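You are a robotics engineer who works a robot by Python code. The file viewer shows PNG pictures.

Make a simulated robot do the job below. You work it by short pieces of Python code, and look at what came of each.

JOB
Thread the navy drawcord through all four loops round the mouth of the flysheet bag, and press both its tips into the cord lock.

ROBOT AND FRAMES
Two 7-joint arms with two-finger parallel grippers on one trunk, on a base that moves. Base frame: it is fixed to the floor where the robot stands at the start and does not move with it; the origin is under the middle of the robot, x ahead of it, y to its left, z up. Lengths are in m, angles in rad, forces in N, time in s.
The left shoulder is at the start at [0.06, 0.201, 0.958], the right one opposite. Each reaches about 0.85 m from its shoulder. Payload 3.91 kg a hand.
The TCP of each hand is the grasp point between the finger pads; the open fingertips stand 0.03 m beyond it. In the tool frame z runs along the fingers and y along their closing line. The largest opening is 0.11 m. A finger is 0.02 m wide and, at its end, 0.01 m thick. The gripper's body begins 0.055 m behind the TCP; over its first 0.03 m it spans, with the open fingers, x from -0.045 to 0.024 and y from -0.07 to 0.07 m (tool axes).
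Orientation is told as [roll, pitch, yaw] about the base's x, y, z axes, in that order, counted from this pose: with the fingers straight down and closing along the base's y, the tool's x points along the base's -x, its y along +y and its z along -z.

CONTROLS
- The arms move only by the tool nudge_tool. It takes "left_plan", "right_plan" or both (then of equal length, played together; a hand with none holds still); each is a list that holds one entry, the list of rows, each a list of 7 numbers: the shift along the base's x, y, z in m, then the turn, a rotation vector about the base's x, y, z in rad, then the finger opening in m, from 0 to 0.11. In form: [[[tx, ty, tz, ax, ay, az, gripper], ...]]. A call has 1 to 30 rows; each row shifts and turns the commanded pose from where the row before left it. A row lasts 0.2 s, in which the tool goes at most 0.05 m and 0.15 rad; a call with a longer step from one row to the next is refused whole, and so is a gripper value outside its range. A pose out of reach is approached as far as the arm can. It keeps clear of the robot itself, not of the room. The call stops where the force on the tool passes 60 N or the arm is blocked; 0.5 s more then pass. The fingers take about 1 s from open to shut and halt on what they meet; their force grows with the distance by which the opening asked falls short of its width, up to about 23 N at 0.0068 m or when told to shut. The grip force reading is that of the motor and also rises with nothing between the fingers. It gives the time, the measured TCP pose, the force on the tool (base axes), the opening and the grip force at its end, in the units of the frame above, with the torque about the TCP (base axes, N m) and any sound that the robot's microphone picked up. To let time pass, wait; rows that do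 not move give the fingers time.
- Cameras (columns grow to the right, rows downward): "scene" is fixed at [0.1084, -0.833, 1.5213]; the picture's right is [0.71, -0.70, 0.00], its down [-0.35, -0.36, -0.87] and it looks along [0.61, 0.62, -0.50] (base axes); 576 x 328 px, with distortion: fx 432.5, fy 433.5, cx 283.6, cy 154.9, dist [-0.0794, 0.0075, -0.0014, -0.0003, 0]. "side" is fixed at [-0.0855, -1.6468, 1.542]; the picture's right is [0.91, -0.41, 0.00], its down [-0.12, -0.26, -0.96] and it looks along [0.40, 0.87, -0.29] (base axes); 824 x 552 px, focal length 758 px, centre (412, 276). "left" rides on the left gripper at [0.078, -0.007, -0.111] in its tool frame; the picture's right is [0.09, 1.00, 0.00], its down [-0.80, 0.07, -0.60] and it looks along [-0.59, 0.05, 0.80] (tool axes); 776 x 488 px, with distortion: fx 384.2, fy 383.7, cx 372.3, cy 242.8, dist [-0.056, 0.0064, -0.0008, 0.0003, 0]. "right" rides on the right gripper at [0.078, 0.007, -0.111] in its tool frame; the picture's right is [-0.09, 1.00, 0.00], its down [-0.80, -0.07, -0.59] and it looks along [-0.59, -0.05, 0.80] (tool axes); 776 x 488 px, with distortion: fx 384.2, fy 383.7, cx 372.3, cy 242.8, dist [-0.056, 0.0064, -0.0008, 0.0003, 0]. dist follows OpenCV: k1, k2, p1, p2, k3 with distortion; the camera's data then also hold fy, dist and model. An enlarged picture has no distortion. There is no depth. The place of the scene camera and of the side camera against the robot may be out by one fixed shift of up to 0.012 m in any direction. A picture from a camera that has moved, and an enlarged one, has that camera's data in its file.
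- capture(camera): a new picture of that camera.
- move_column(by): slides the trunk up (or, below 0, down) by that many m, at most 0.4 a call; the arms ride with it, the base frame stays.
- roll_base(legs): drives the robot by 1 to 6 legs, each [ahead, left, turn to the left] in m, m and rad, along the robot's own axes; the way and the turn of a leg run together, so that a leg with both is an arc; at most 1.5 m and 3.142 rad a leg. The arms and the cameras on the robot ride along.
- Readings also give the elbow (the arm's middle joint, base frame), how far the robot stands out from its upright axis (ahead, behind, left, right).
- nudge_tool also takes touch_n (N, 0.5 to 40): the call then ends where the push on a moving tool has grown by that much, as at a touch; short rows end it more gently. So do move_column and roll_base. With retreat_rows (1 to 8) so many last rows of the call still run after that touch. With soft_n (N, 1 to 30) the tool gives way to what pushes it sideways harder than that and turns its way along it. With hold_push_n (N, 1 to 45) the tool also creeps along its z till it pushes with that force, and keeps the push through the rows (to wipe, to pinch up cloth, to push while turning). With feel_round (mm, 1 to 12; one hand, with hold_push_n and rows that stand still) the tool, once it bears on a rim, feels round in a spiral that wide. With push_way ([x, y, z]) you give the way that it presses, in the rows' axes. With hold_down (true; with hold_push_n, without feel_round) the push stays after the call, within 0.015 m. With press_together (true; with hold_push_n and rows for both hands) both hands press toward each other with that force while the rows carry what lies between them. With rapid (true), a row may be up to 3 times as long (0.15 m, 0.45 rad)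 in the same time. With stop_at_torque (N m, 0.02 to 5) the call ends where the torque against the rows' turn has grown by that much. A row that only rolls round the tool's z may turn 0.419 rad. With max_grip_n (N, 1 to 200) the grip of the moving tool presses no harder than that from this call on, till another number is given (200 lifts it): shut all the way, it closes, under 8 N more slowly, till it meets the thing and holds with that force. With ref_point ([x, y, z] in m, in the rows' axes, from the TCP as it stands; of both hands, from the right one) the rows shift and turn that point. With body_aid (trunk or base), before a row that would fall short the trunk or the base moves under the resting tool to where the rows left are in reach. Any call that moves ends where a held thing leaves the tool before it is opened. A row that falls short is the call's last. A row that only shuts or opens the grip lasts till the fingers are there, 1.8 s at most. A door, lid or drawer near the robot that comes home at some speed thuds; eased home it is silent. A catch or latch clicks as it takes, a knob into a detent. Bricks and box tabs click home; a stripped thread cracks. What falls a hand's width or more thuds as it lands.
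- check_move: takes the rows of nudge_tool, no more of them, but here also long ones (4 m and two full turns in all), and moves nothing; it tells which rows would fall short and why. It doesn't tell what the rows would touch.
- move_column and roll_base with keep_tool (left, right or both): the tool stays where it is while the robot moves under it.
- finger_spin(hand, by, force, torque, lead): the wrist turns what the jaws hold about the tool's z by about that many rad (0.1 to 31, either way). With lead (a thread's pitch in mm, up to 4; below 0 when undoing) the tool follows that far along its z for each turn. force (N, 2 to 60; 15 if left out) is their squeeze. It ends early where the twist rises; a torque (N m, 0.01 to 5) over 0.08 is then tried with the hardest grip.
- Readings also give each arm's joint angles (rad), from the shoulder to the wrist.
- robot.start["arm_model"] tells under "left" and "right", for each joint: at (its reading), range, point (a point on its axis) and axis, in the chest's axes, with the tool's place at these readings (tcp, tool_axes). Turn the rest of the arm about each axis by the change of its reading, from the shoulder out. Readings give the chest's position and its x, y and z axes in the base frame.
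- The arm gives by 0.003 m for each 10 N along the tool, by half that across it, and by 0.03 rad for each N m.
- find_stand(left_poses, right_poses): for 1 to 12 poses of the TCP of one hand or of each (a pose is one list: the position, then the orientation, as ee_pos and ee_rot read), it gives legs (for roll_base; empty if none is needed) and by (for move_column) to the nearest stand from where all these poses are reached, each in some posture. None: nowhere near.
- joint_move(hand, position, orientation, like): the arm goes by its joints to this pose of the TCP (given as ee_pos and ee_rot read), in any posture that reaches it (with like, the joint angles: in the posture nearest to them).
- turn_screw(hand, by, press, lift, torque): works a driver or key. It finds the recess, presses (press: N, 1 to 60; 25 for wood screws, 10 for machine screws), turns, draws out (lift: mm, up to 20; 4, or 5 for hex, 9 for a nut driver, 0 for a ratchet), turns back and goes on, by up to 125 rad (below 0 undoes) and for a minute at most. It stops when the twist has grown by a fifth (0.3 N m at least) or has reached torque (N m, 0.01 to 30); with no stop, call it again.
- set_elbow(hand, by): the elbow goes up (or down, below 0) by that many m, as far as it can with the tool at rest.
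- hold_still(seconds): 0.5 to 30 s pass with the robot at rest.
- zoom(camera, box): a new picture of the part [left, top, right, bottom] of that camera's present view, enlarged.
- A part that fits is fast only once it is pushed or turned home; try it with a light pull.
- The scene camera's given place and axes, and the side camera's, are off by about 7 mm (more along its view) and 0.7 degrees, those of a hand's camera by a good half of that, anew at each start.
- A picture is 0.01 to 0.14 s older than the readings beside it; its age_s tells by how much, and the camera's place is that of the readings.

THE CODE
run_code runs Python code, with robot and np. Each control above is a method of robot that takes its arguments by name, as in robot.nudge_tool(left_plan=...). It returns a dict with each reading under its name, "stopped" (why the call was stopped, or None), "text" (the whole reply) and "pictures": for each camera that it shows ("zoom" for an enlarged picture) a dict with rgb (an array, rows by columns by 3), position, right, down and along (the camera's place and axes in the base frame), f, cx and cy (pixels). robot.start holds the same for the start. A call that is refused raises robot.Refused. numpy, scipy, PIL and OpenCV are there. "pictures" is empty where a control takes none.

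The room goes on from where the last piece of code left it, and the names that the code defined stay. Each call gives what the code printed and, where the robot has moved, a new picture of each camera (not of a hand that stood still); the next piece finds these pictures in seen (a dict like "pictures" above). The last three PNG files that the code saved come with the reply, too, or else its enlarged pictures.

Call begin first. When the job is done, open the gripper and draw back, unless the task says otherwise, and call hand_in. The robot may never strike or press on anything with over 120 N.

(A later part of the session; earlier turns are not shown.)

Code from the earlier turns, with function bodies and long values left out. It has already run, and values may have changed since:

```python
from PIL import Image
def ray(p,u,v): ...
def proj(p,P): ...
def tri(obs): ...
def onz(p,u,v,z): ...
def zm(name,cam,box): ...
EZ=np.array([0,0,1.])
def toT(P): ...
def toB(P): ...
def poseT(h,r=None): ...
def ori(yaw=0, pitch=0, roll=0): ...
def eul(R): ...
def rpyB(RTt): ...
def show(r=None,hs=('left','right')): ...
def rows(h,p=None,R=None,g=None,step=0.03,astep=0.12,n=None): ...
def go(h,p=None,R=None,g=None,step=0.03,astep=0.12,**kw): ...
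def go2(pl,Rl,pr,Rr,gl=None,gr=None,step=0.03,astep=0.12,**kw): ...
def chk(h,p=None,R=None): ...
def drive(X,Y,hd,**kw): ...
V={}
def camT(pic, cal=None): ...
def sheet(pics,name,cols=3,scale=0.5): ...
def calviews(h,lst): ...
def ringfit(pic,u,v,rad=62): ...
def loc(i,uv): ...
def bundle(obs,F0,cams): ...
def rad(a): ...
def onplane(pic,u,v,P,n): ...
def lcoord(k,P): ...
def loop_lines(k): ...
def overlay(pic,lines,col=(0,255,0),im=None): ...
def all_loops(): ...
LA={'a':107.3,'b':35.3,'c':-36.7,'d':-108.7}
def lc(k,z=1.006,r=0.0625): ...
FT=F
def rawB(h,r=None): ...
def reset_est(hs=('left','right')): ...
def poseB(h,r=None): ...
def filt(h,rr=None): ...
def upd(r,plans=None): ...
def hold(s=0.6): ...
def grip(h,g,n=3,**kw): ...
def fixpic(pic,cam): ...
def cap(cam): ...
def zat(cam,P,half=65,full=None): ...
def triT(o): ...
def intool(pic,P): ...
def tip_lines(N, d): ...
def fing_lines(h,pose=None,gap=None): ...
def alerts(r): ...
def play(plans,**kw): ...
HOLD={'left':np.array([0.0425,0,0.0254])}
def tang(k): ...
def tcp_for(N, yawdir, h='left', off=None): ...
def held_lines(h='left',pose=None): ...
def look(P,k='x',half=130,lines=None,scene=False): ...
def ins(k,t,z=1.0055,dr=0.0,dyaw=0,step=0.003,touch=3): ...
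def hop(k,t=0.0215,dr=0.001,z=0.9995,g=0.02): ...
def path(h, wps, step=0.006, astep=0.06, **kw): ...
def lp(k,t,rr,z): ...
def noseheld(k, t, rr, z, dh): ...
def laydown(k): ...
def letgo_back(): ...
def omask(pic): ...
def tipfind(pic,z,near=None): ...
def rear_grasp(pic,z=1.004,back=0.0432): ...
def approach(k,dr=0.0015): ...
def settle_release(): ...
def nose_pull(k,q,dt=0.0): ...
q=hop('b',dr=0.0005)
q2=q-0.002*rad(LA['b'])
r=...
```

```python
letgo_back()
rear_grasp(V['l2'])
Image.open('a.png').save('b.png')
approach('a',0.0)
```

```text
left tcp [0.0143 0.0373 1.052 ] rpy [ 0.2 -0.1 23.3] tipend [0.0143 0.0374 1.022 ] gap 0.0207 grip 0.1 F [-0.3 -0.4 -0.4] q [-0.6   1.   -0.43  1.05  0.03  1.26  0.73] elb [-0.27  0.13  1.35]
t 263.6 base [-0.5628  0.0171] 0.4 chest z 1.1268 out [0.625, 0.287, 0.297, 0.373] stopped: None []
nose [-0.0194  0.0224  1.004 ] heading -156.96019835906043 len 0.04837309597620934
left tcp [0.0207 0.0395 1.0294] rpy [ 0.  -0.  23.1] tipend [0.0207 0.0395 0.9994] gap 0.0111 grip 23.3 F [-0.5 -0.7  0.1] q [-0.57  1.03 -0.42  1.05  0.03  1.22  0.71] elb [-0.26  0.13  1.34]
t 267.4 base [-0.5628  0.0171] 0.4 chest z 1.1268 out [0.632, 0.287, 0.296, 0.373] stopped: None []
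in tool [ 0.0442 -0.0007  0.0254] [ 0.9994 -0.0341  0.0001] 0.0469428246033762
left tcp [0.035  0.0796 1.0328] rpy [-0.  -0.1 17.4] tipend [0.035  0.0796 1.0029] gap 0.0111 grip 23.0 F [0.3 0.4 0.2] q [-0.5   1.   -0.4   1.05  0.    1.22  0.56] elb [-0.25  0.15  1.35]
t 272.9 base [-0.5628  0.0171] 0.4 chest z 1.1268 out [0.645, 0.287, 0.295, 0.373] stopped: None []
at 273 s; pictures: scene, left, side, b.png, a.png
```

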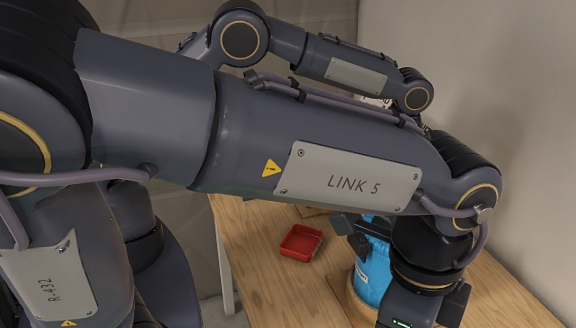

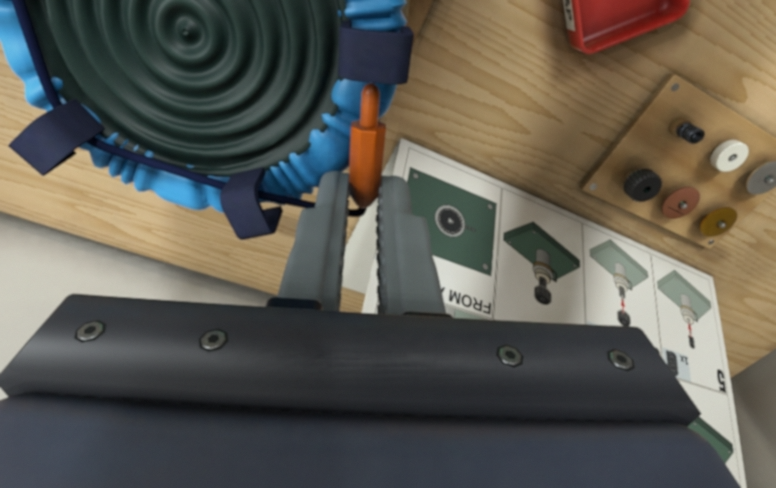

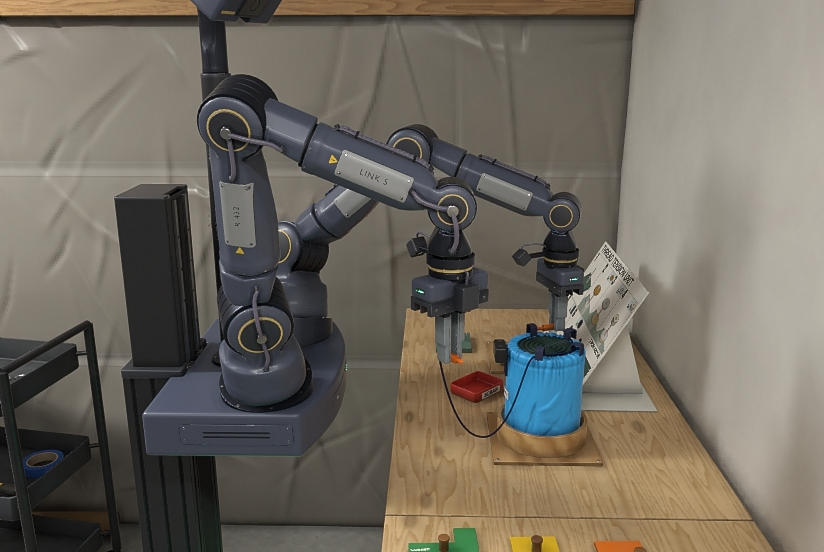

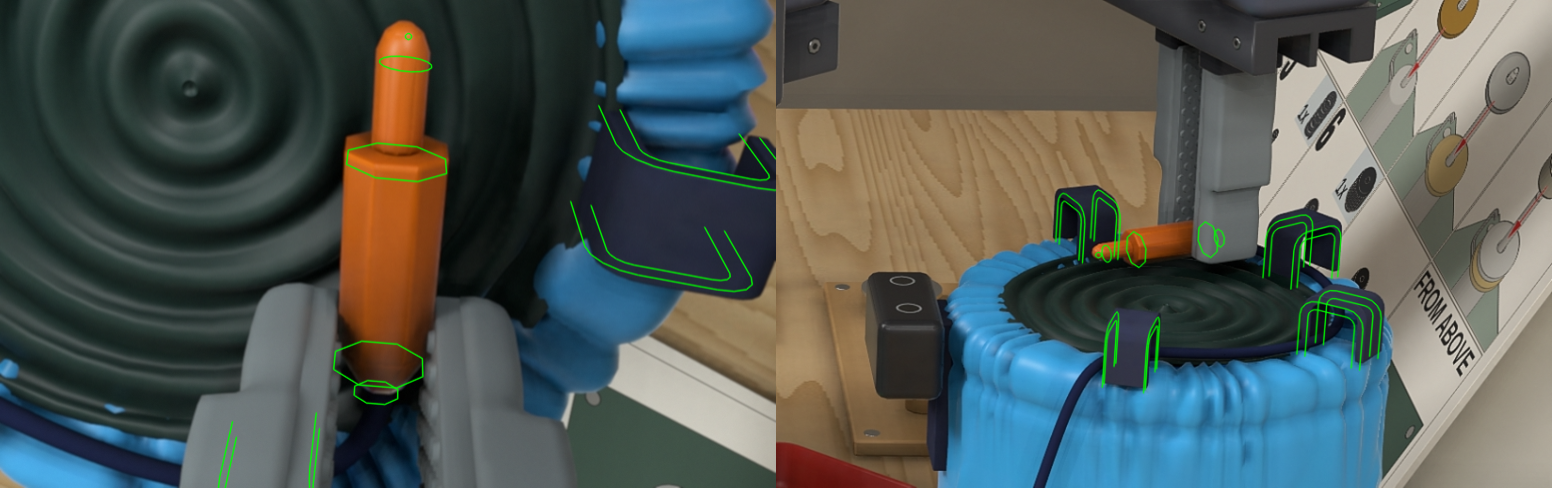

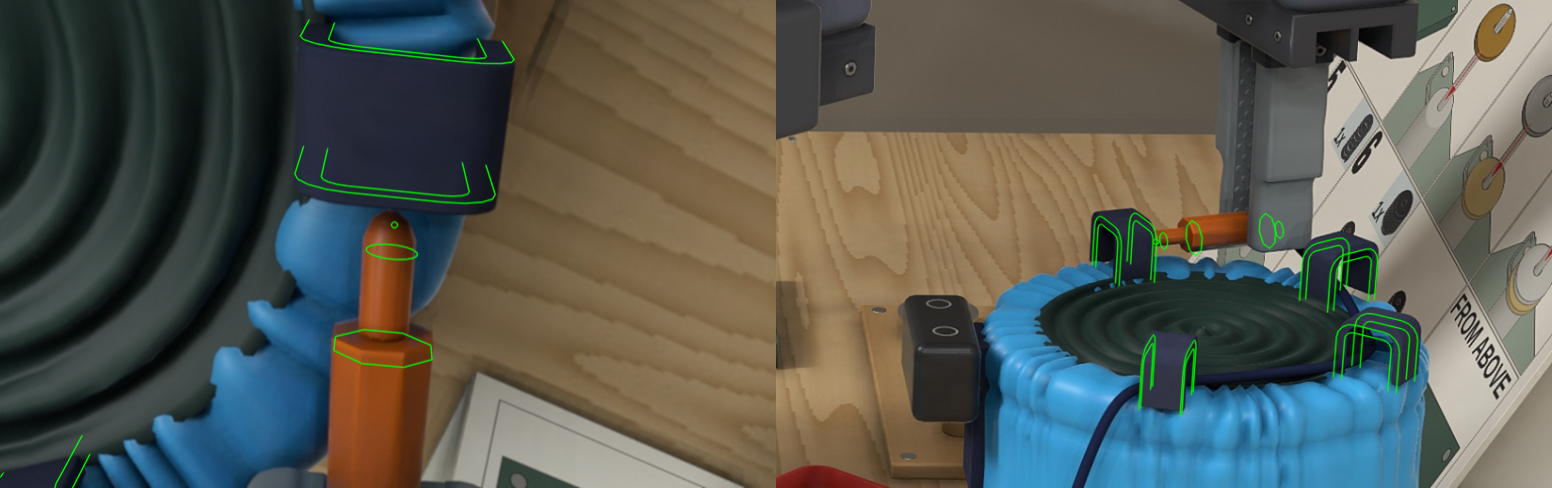

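```python
r=ins('a',-0.004,1.0054,0.0007,touch=3.5)
if not r['stopped']: r=ins('a',0.0228,1.0052,0.0007,touch=3.5)
show(hs=['left'])
V['i3']=zat('left',lc('a'),130)
if not r['stopped']:
    settle_release()
    q=hop('a',t=0.0222,dr=0.0)
    r=go('left',[q[0],q[1],1.042],step=0.005,touch_n=3.5);show(hs=['left'])
    look(lc('a')+0.01*tang('a'),'i6')
```

```text
left tcp [0.0019 0.0698 1.0309] rpy [-0.   0.  17.3] tipend [0.0019 0.0698 1.001 ] gap 0.0111 grip 22.9 F [-0.6 -0.1 -0.9] q [-0.56  0.93 -0.41  1.2  -0.01  1.15  0.59] elb [-0.27  0.15  1.37]
t 278.9 base [-0.5628  0.0171] 0.4 chest z 1.1268 out [0.614, 0.287, 0.296, 0.373] stopped: None []
left tcp [-0.0378  0.0564  1.0416] rpy [-0.   0.1 17.3] tipend [-0.0378  0.0564  1.0116] gap 0.0202 grip 0.1 F [ 0.4 -0.3  0.1] q [-0.65  0.86 -0.44  1.36 -0.    1.1   0.64] elb [-0.3   0.15  1.39]
t 285.1 base [-0.5628  0.0171] 0.4 chest z 1.1274 out [0.577, 0.287, 0.297, 0.373] stopped: None []
at 285 s; pictures: scene, left, side, 397_zoom.png, 405_zoom.png, 407_zoom.png
```

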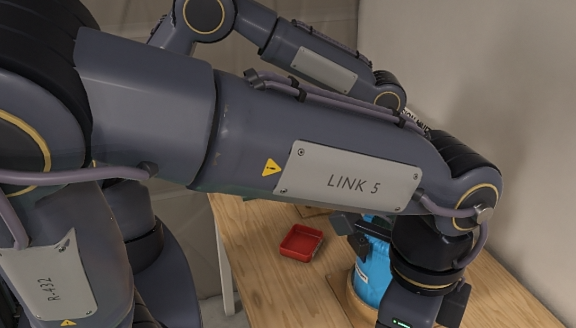

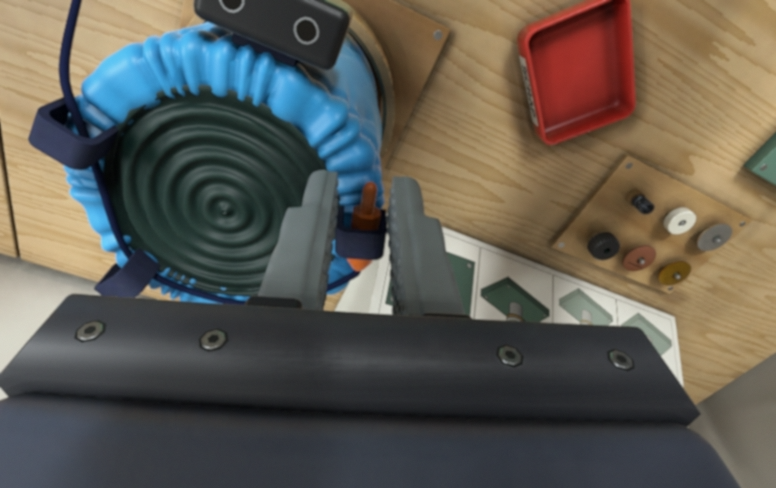

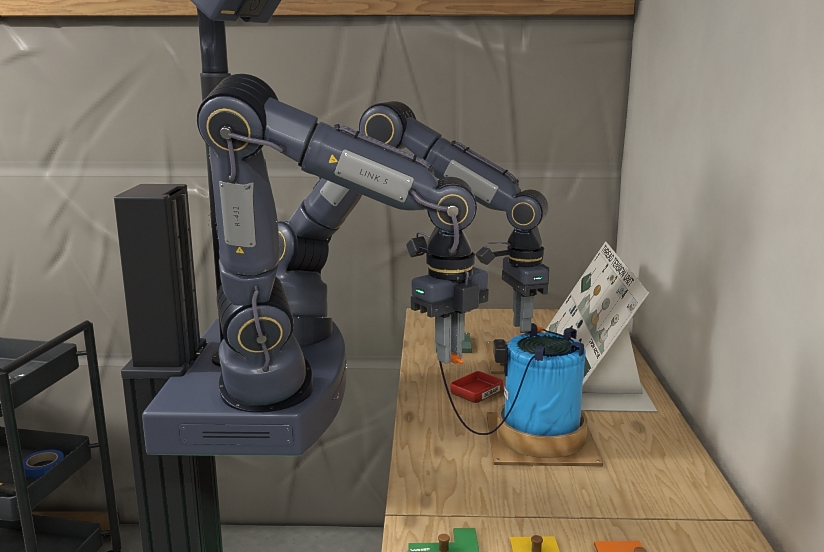

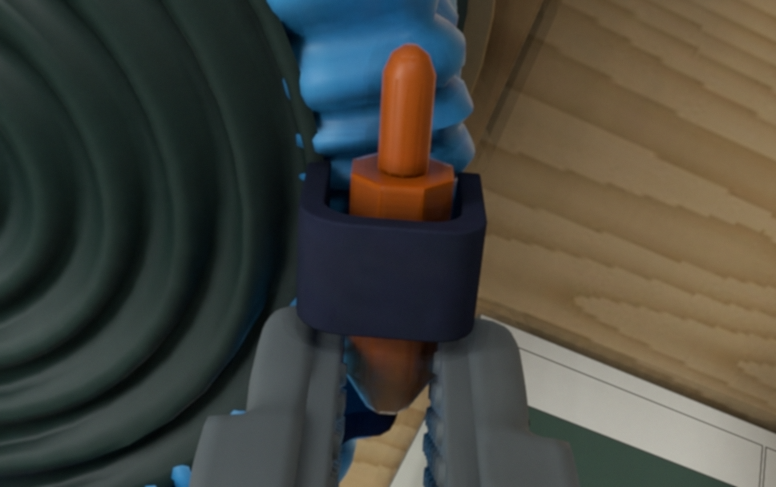

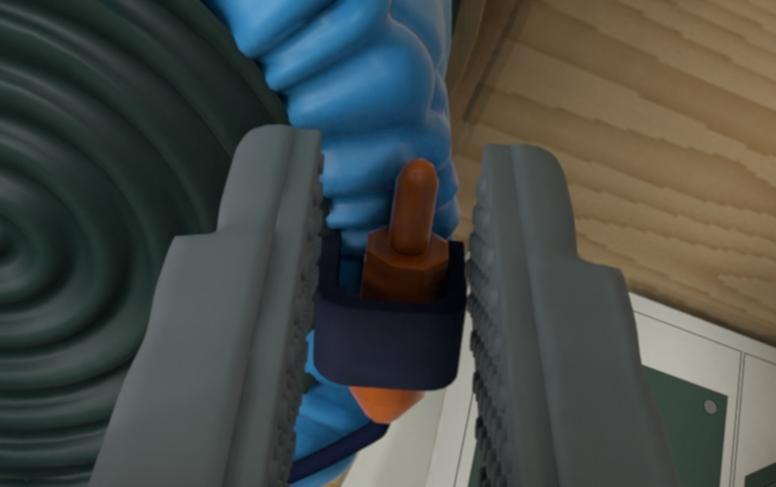

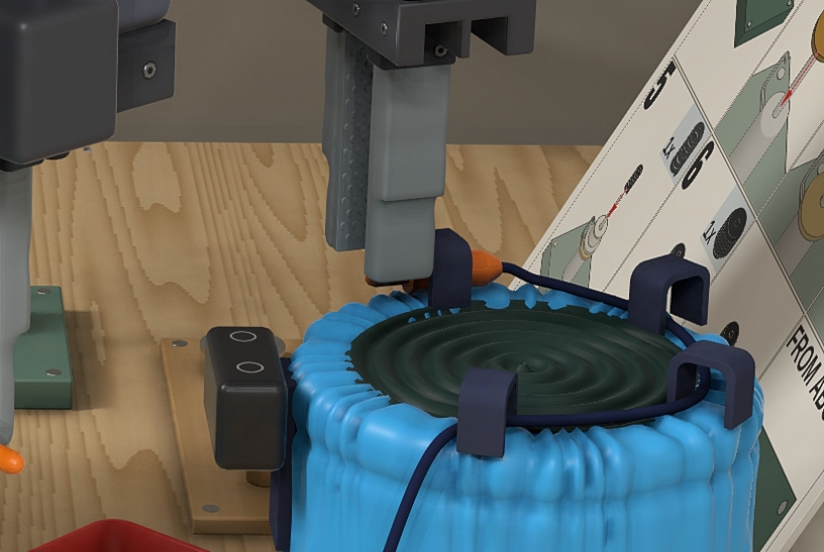

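```python
q2=q+0.001*rad(LA['a'])
r=go('left',[q2[0],q2[1],1.041],touch_n=3.5)
r=nose_pull('a',q2,0.0)
V['n2']=zat('side',lc('a'),68)
if not r['stopped']:
    r=laydown('a');show(hs=['left'])
    p,R=poseT('left')
    if not r['stopped']: r=go('left',[p[0],p[1],1.0297],step=0.001,touch_n=2.8);show(hs=['left'])
    look(p-0.02*R[:,0]+[0,0,-0.025],'l1',half=160)
```

```text
left tcp [-0.0378  0.0574  1.0293] rpy [-0.   0.1 17.3] tipend [-0.0378  0.0574  0.9993] gap 0.0046 grip 22.9 F [ 0.1 -0.7  0.1] q [-0.65  0.87 -0.43  1.38 -0.    1.06  0.64] elb [-0.3   0.15  1.38]
t 288.4 base [-0.5628  0.0171] 0.4 chest z 1.1274 out [0.576, 0.287, 0.297, 0.373] stopped: None []
left tcp [-0.0691  0.0473  1.0307] rpy [-0.1  0.  17.3] tipend [-0.0691  0.0473  1.0007] gap 0.0046 grip 23.1 F [ 0.3 -0.4 -0.1] q [-0.71  0.82 -0.44  1.49 -0.01  1.01  0.69] elb [-0.31  0.15  1.4 ]
t 290.6 base [-0.5628  0.0171] 0.4 chest z 1.1274 out [0.547, 0.287, 0.298, 0.373] stopped: None []
left tcp [-0.0237 -0.01    1.0356] rpy [ 0.1 -0.1 95.2] tipend [-0.0237 -0.0099  1.0056] gap 0.0046 grip 22.5 F [ 0.2  0.1 -0.9] q [-0.84  1.07 -0.7   1.17  0.3   1.2   1.93] elb [-0.31  0.07  1.36]
t 299.2 base [-0.5628  0.0171] 0.4 chest z 1.1274 out [0.598, 0.287, 0.298, 0.373] stopped: None []
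left tcp [-0.0235 -0.0098  1.0297] rpy [ 0.1 -0.1 95.2] tipend [-0.0236 -0.0097  0.9997] gap 0.0046 grip 23.0 F [-0.5  0.9 -0.4] q [-0.83  1.08 -0.7   1.18  0.3   1.19  1.93] elb [-0.3   0.07  1.35]
t 300.8 base [-0.5628  0.0171] 0.4 chest z 1.1274 out [0.598, 0.287, 0.298, 0.373] stopped: None []
at 301 s; pictures: scene, left, side, 414_zoom.png, 419_zoom.png, 421_zoom.png
```

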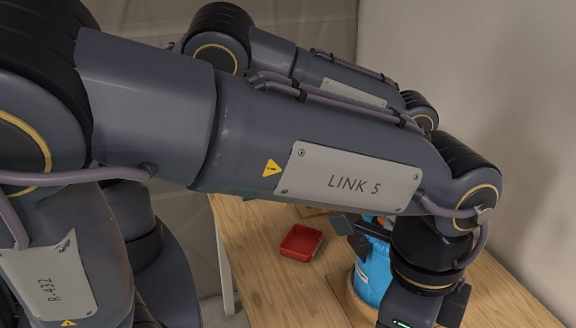

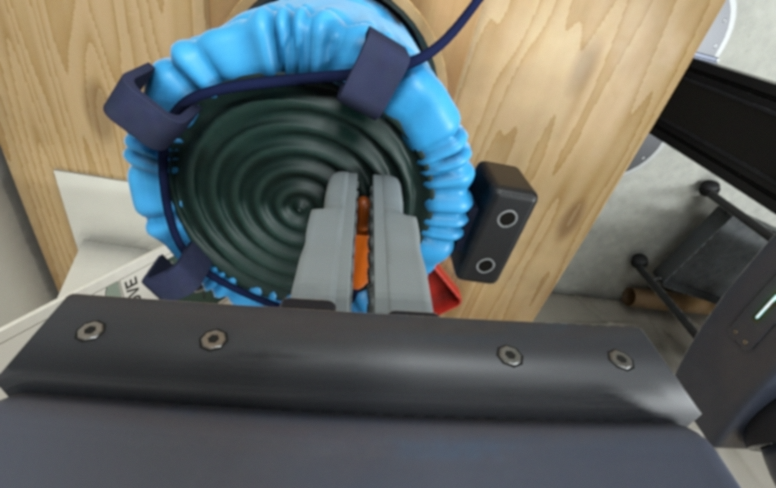

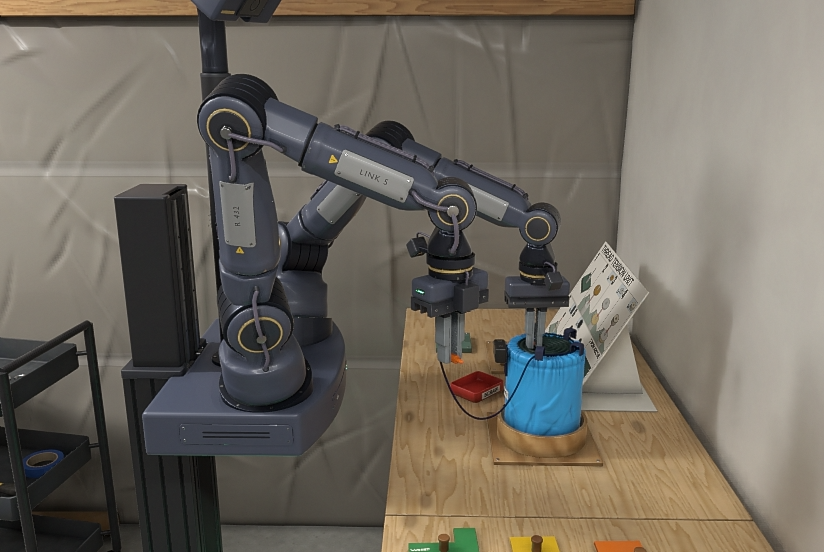

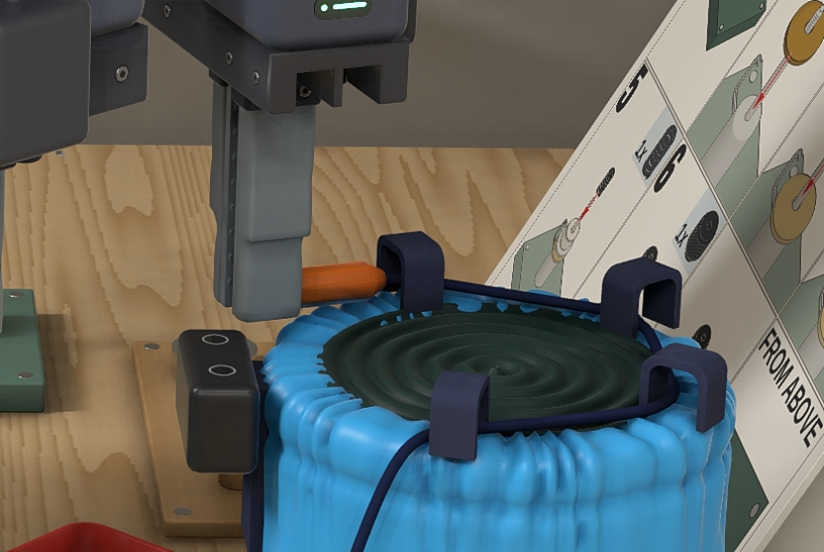

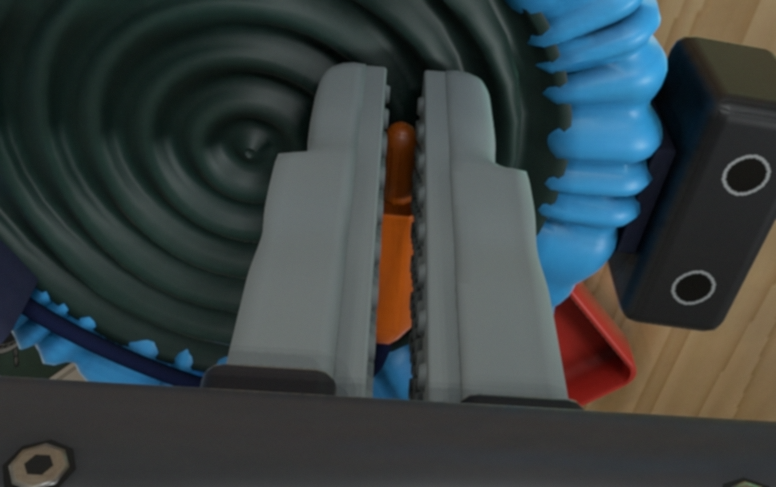

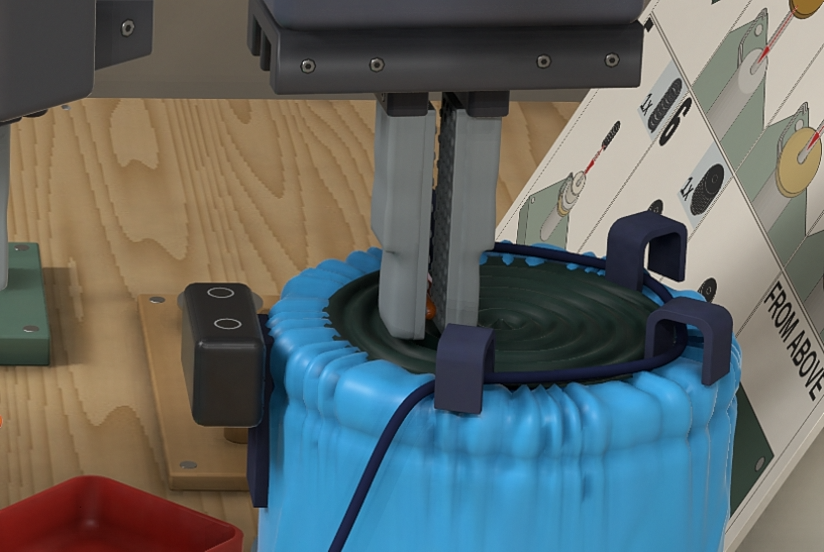

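```python
letgo_back()
HOLD['left']=np.array([0.0325,0,0.0254])
rear_grasp(V['l2'],back=0.033)
```

```text
left tcp [-0.0264  0.0251  1.052 ] rpy [ 0.1 -0.2 95.3] tipend [-0.0264  0.0252  1.022 ] gap 0.021 grip 0.0 F [ 0.7 -0.  -1. ] q [-0.82  0.99 -0.72  1.24  0.27  1.19  1.88] elb [-0.31  0.09  1.37]
t 304.6 base [-0.5628  0.0171] 0.4 chest z 1.1274 out [0.595, 0.287, 0.298, 0.373] stopped: None []
nose [-0.0236 -0.0107  1.004 ] heading -83.89752511979634 len 0.04828955091361782
left tcp [-0.0273  0.0224  1.0293] rpy [-0.   0.1 96. ] tipend [-0.0273  0.0223  0.9993] gap 0.0108 grip 23.1 F [ 0.7 -0.2  0.1] q [-0.82  1.02 -0.73  1.26  0.31  1.14  1.87] elb [-0.31  0.08  1.36]
t 308.6 base [-0.5628  0.0171] 0.4 chest z 1.1272 out [0.595, 0.287, 0.298, 0.373] stopped: None []
in tool [0.0332 0.0001 0.0255] [ 0.9998 -0.0217  0.0029] 0.04844886329506297
at 310 s; pictures: scene, left, side, a.png
```

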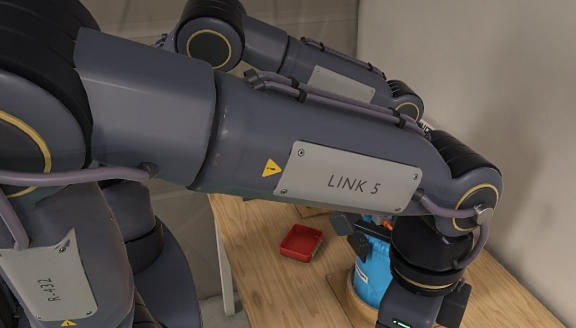

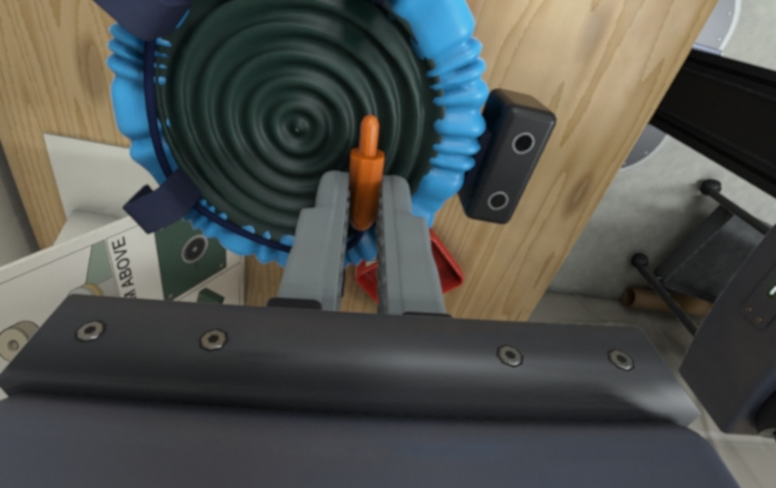

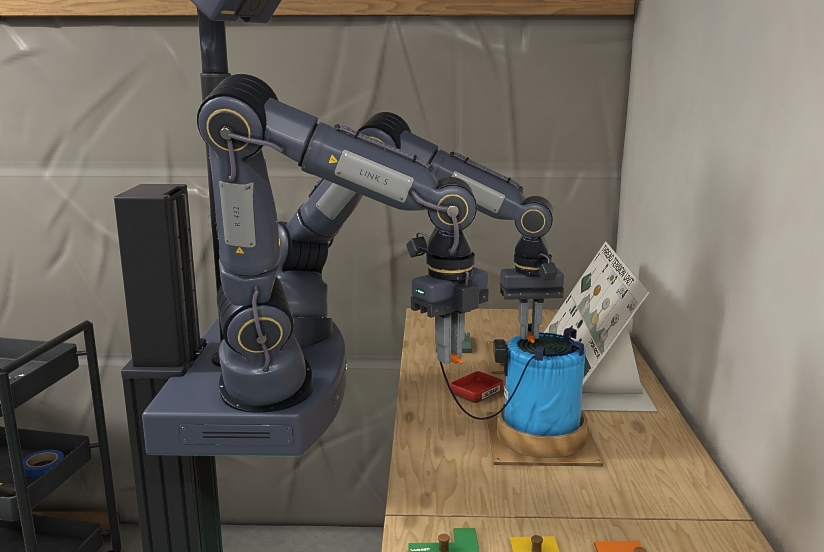

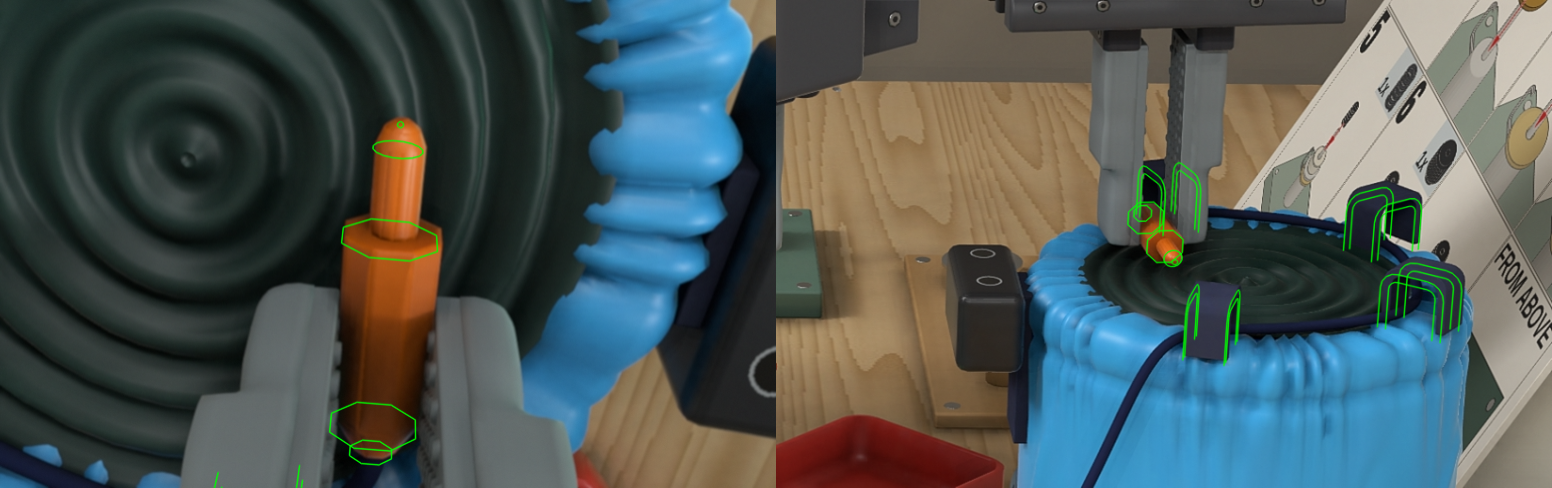

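```python
HOLD['left']=np.array([0.033,0,0.0254])
def rearat(x,y,z,hd): return np.array([x,y,z])+0.014*rad(hd),ori(hd-180)
r=path('left',[rearat(-0.040,0.042,1.047,250),rearat(-0.065,0.055,1.047,200),rearat(-0.085,0.062,1.047,180)],step=0.006,astep=0.08,touch_n=5);show(hs=['left'])
r=go('right',[-0.16,-0.20,1.075],ori(-130),step=0.012,astep=0.1);show(hs=['right'])
r=path('left',[rearat(-0.16,0.08,1.047,170)],step=0.005,astep=0.08,touch_n=6);show(hs=['left'])
```

```text
left tcp [-0.0986  0.0618  1.0473] rpy [0.1 0.1 0.1] tipend [-0.0987  0.0619  1.0173] gap 0.0108 grip 22.8 F [-0.5 -0.9 -0.1] q [-0.7   0.7  -0.37  1.61 -0.11  1.01  0.46] elb [-0.34  0.18  1.42]
t 314.7 base [-0.5628  0.0171] 0.4 chest z 1.1272 out [0.519, 0.287, 0.298, 0.372] stopped: None []
right tcp [-0.1602 -0.1996  1.0751] rpy [  -0.1   -0.2 -129.9] tipend [-0.1603 -0.1997  1.0451] gap 0.011 grip 22.9 F [-0.   0.3  1.4] q [-0.54  0.29 -0.5   1.91 -0.26  1.01  2.46] elb [-0.42 -0.25  1.45]
t 317.8 base [-0.5628  0.0171] 0.4 chest z 1.1272 out [0.519, 0.287, 0.298, 0.326] stopped: None []
left tcp [-0.174   0.0824  1.0469] rpy [-0.1 -0.  -9.9] tipend [-0.174   0.0823  1.017 ] gap 0.0108 grip 22.6 F [ 0.5 -0.9 -0.7] q [-0.75  0.5  -0.35  1.91 -0.19  0.91  0.39] elb [-0.38  0.22  1.44]
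t 321.7 base [-0.5628  0.0171] 0.4 chest z 1.1272 out [0.484, 0.287, 0.299, 0.326] stopped: None []
at 322 s; pictures: scene, right, left, side
```

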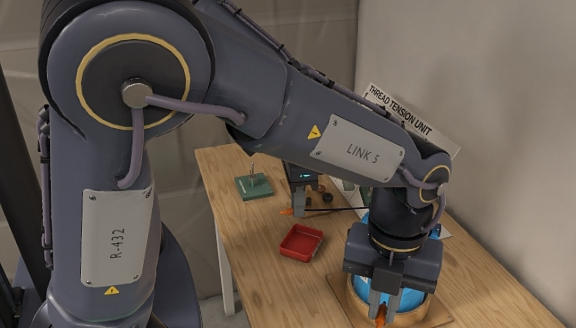

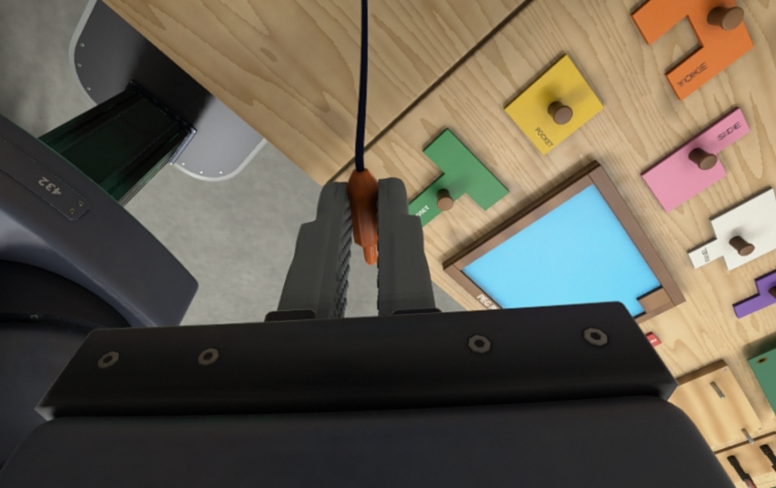

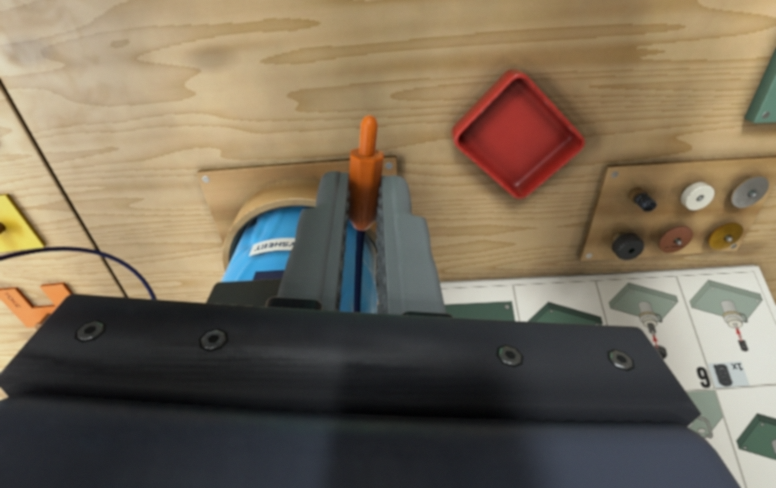

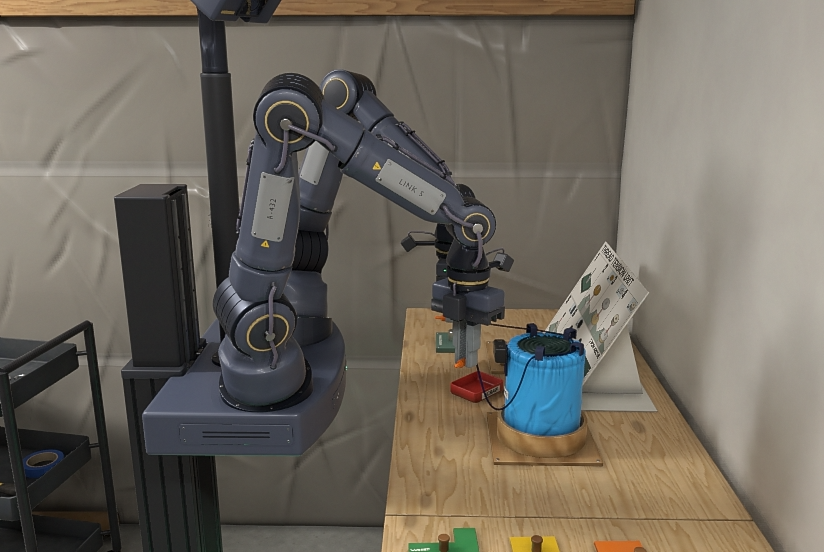

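```python
V['w']=zat('side',[-0.09,-0.1,0.99],110)
pr,Rr=poseT('right');A=lc('d',1.0)-0.0066*tang('d');Bp=pr+Rr@[0.016,0,0.025]
print(A,Bp,np.linalg.norm(A-Bp),proj(camT(V['w']),[A,Bp]))
```

```text
[-0.0244 -0.0537  1.    ] [-0.1502 -0.1874  1.0501] 0.1902395082843825 [[539.0465 220.167 ]
 [298.1655 229.3438]]
at 322 s; pictures: 445_zoom.png
```

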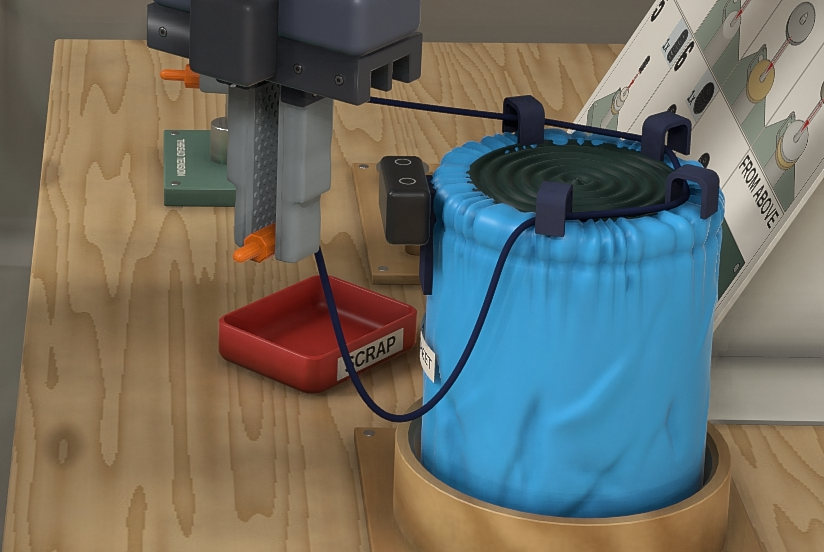

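```python
n=np.cross(Bp-A,EZ);n/=np.linalg.norm(n)
cv=[(535,220),(515,234),(500,265),(485,315),(462,370),(435,403),(405,418),(378,410),(352,372),(333,305),(320,255),(310,235),(298,229)]
P=np.array([onplane(V['w'],u,v,A,n) for u,v in cv]);Lt=np.linalg.norm(np.diff(P,axis=0),axis=1).sum()
pl,Rl=poseT('left');E=lc('a',1.004)+0.0066*tang('a');Ll=np.linalg.norm(pl+Rl@[-0.014,0,0.025]-E)
print('tail',Lt,'lead',Ll)
pull=min((Lt-Ll)/2-0.005,Lt-0.205);print(pull)
r=go('left',pl+pull*rad(170),step=0.005,touch_n=6);show()
V['w']=zat('side',[-0.11,-0.05,0.99],120)
```

```text
tail 0.285009734872872 lead 0.1396575663697541
0.06767608425155895
left tcp [-0.2401  0.0946  1.0461] rpy [-0.1 -0.  -9.9] tipend [-0.2401  0.0945  1.0161] gap 0.0108 grip 23.2 F [-0.  -0.2  0.1] q [-0.85  0.36 -0.36  2.13 -0.24  0.86  0.5 ] elb [-0.43  0.24  1.46]
right tcp [-0.1604 -0.1995  1.0753] rpy [  -0.1   -0.3 -129.8] tipend [-0.1605 -0.1996  1.0453] gap 0.011 grip 22.7 F [-0.6  0.3  0.1] q [-0.53  0.29 -0.5   1.91 -0.26  1.01  2.46] elb [-0.42 -0.25  1.45]
t 325.0 base [-0.5628  0.0171] 0.4 chest z 1.1272 out [0.484, 0.287, 0.299, 0.326] stopped: None []
at 325 s; pictures: scene, left, side, 448_zoom.png
```

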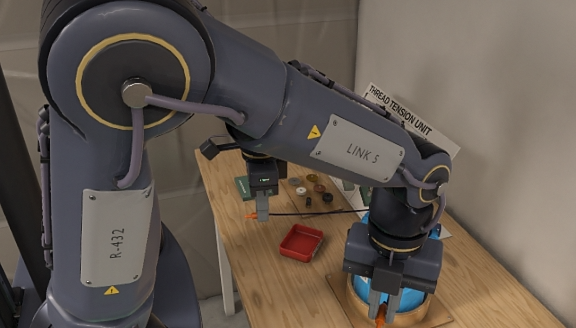

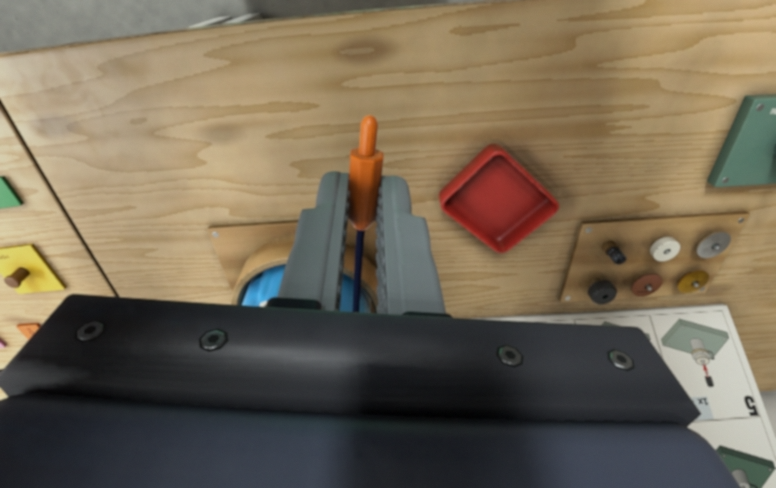

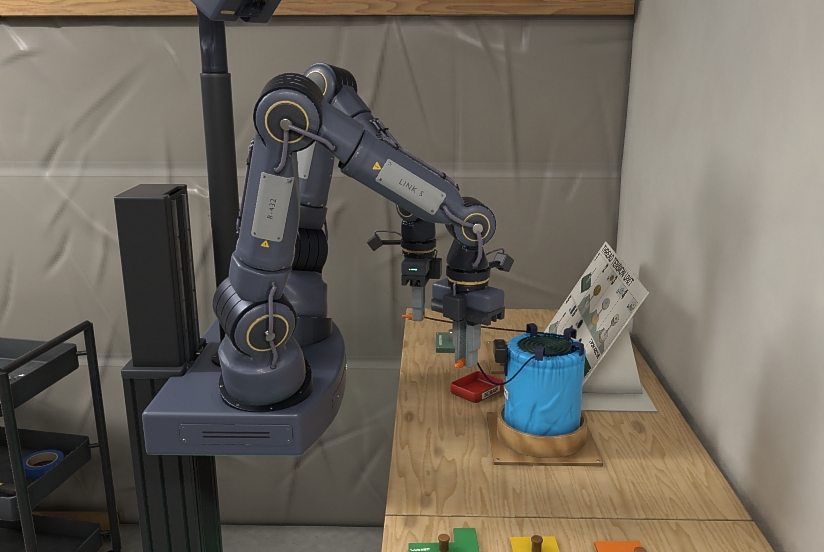

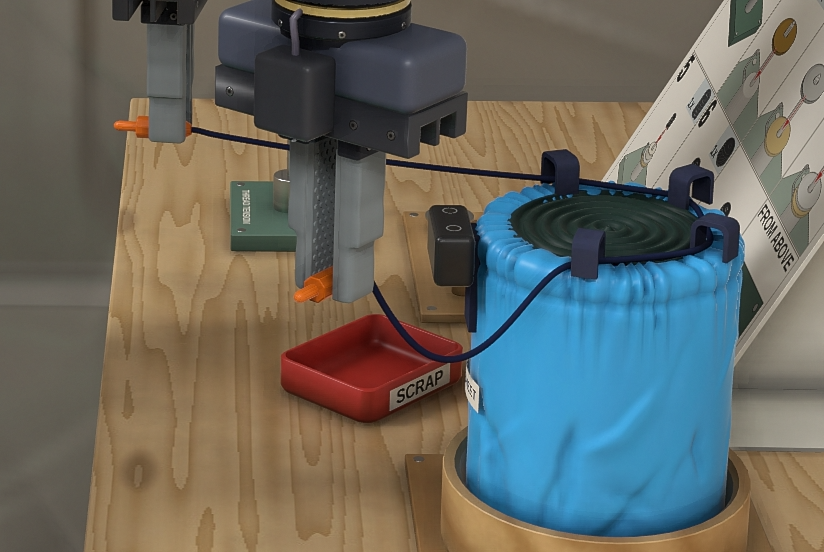

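```python
HOLD['right']=np.array([-0.031,0,0.0247])
HL,HR=FT['hL'].copy(),FT['hR'].copy()
def nose_pose(h,N,R): return np.array(N)-R@HOLD[h],R
for yw in (-30,-50):
    print(yw);chk('left',*nose_pose('left',HL+[0,0,0.02],ori(yw,-90)))
for yw in (-110,-125,-95):
    print(yw);chk('right',*nose_pose('right',HR+[0,0,0.02],ori(yw,90)))
```

```text
-30
every row is in reach
-50
every row is in reach
-110
every row is in reach
-125
every row is in reach
-95
every row is in reach
at 325 s; pictures: scene, side
```

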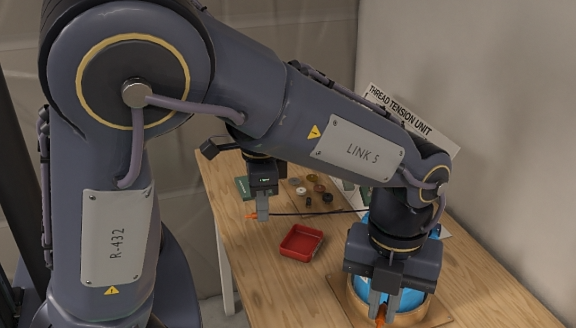

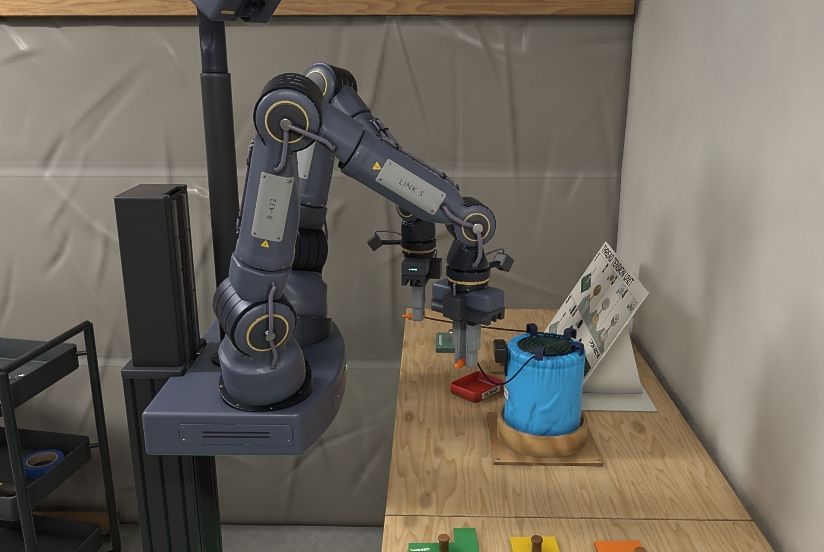

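```python
r=go('left',[-0.19,0.095,1.06],ori(-20),step=0.008)
r=drive(-0.66,0.0171,0.4,keep_tool='both');alerts(r);show()
```

```text
left tcp [-0.1897  0.0963  1.0601] rpy [  0.   -0.1 -20. ] tipend [-0.1897  0.0962  1.0301] gap 0.0108 grip 22.6 F [-0.8 -0.2  0.7] q [-0.62  0.62 -0.33  1.62 -0.16  1.04  0.08] elb [-0.44  0.21  1.42]
right tcp [-0.1594 -0.1994  1.0751] rpy [   0.2   -0.2 -130.1] tipend [-0.1594 -0.1996  1.0451] gap 0.011 grip 23.1 F [ 0.3  1.  -0.4] q [-0.41  0.54 -0.46  1.56 -0.14  1.1   2.34] elb [-0.44 -0.22  1.43]
t 329.6 base [-0.6585  0.0137] 0.1 chest z 1.1269 out [0.58, 0.287, 0.298, 0.294] stopped: None []
at 330 s; pictures: scene, left, side
```

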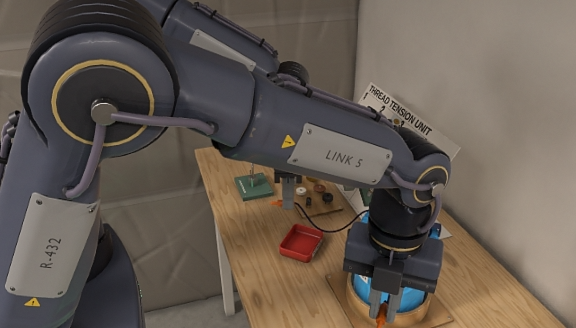

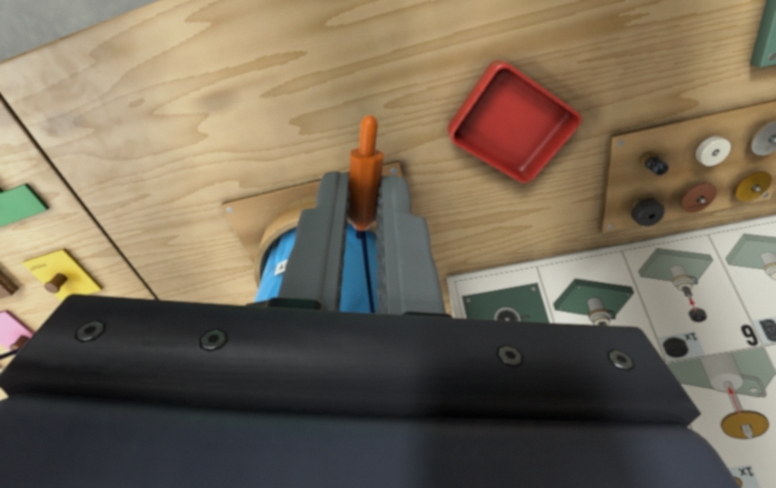

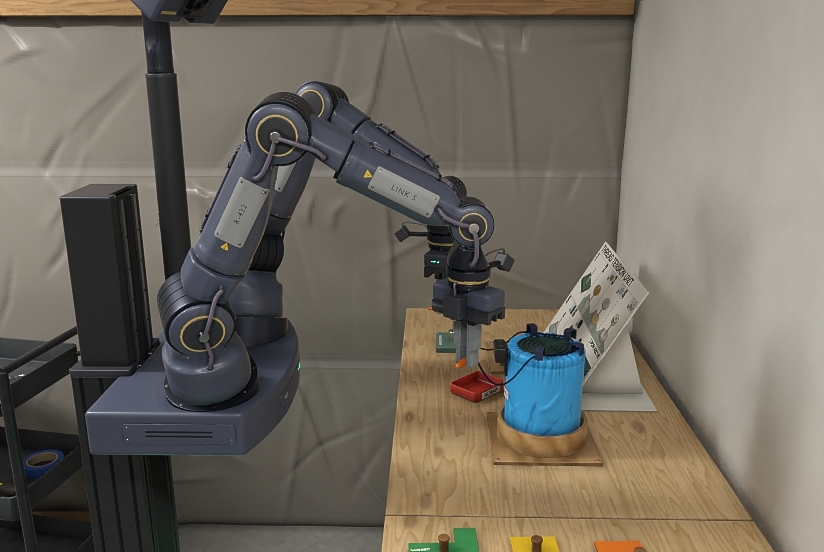

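```python
r=go('left',*nose_pose('left',[-0.185,0.10,1.02],ori(-30,-40)),step=0.008,astep=0.08);show(hs=['left'])
if not r['stopped']:
    r=go('left',*nose_pose('left',[-0.135,0.075,1.02],ori(-35,-90)),step=0.008,astep=0.07);show(hs=['left'])
V['w']=zat('side',[-0.11,0.03,1.01],100)
```

```text
left tcp [-0.1764  0.0944  1.0608] rpy [ -0.2 -40.1 -29.8] tipend [-0.1597  0.0847  1.0379] gap 0.0108 grip 23.2 F [ 0.6 -0.9  1.1] q [-0.5   0.4  -0.26  2.09 -0.25  0.08 -0.09] elb [-0.48  0.27  1.44]
t 332.5 base [-0.6584  0.0137] 0.1 chest z 1.1269 out [0.58, 0.287, 0.311, 0.294] stopped: None []
left tcp [-0.1558  0.0893  1.053 ] rpy [-124.2  -89.9   89.3] tipend [-0.1312  0.0721  1.0531] gap 0.0108 grip 23.3 F [-0.4 -0.5 -0.6] q [ 0.    0.79 -0.05  2.24 -0.64 -1.31 -0.2 ] elb [-0.36  0.3   1.35]
t 335.6 base [-0.6584  0.0137] 0.1 chest z 1.1269 out [0.58, 0.287, 0.347, 0.294] stopped: None []
at 336 s; pictures: scene, left, side, 462_zoom.png
```

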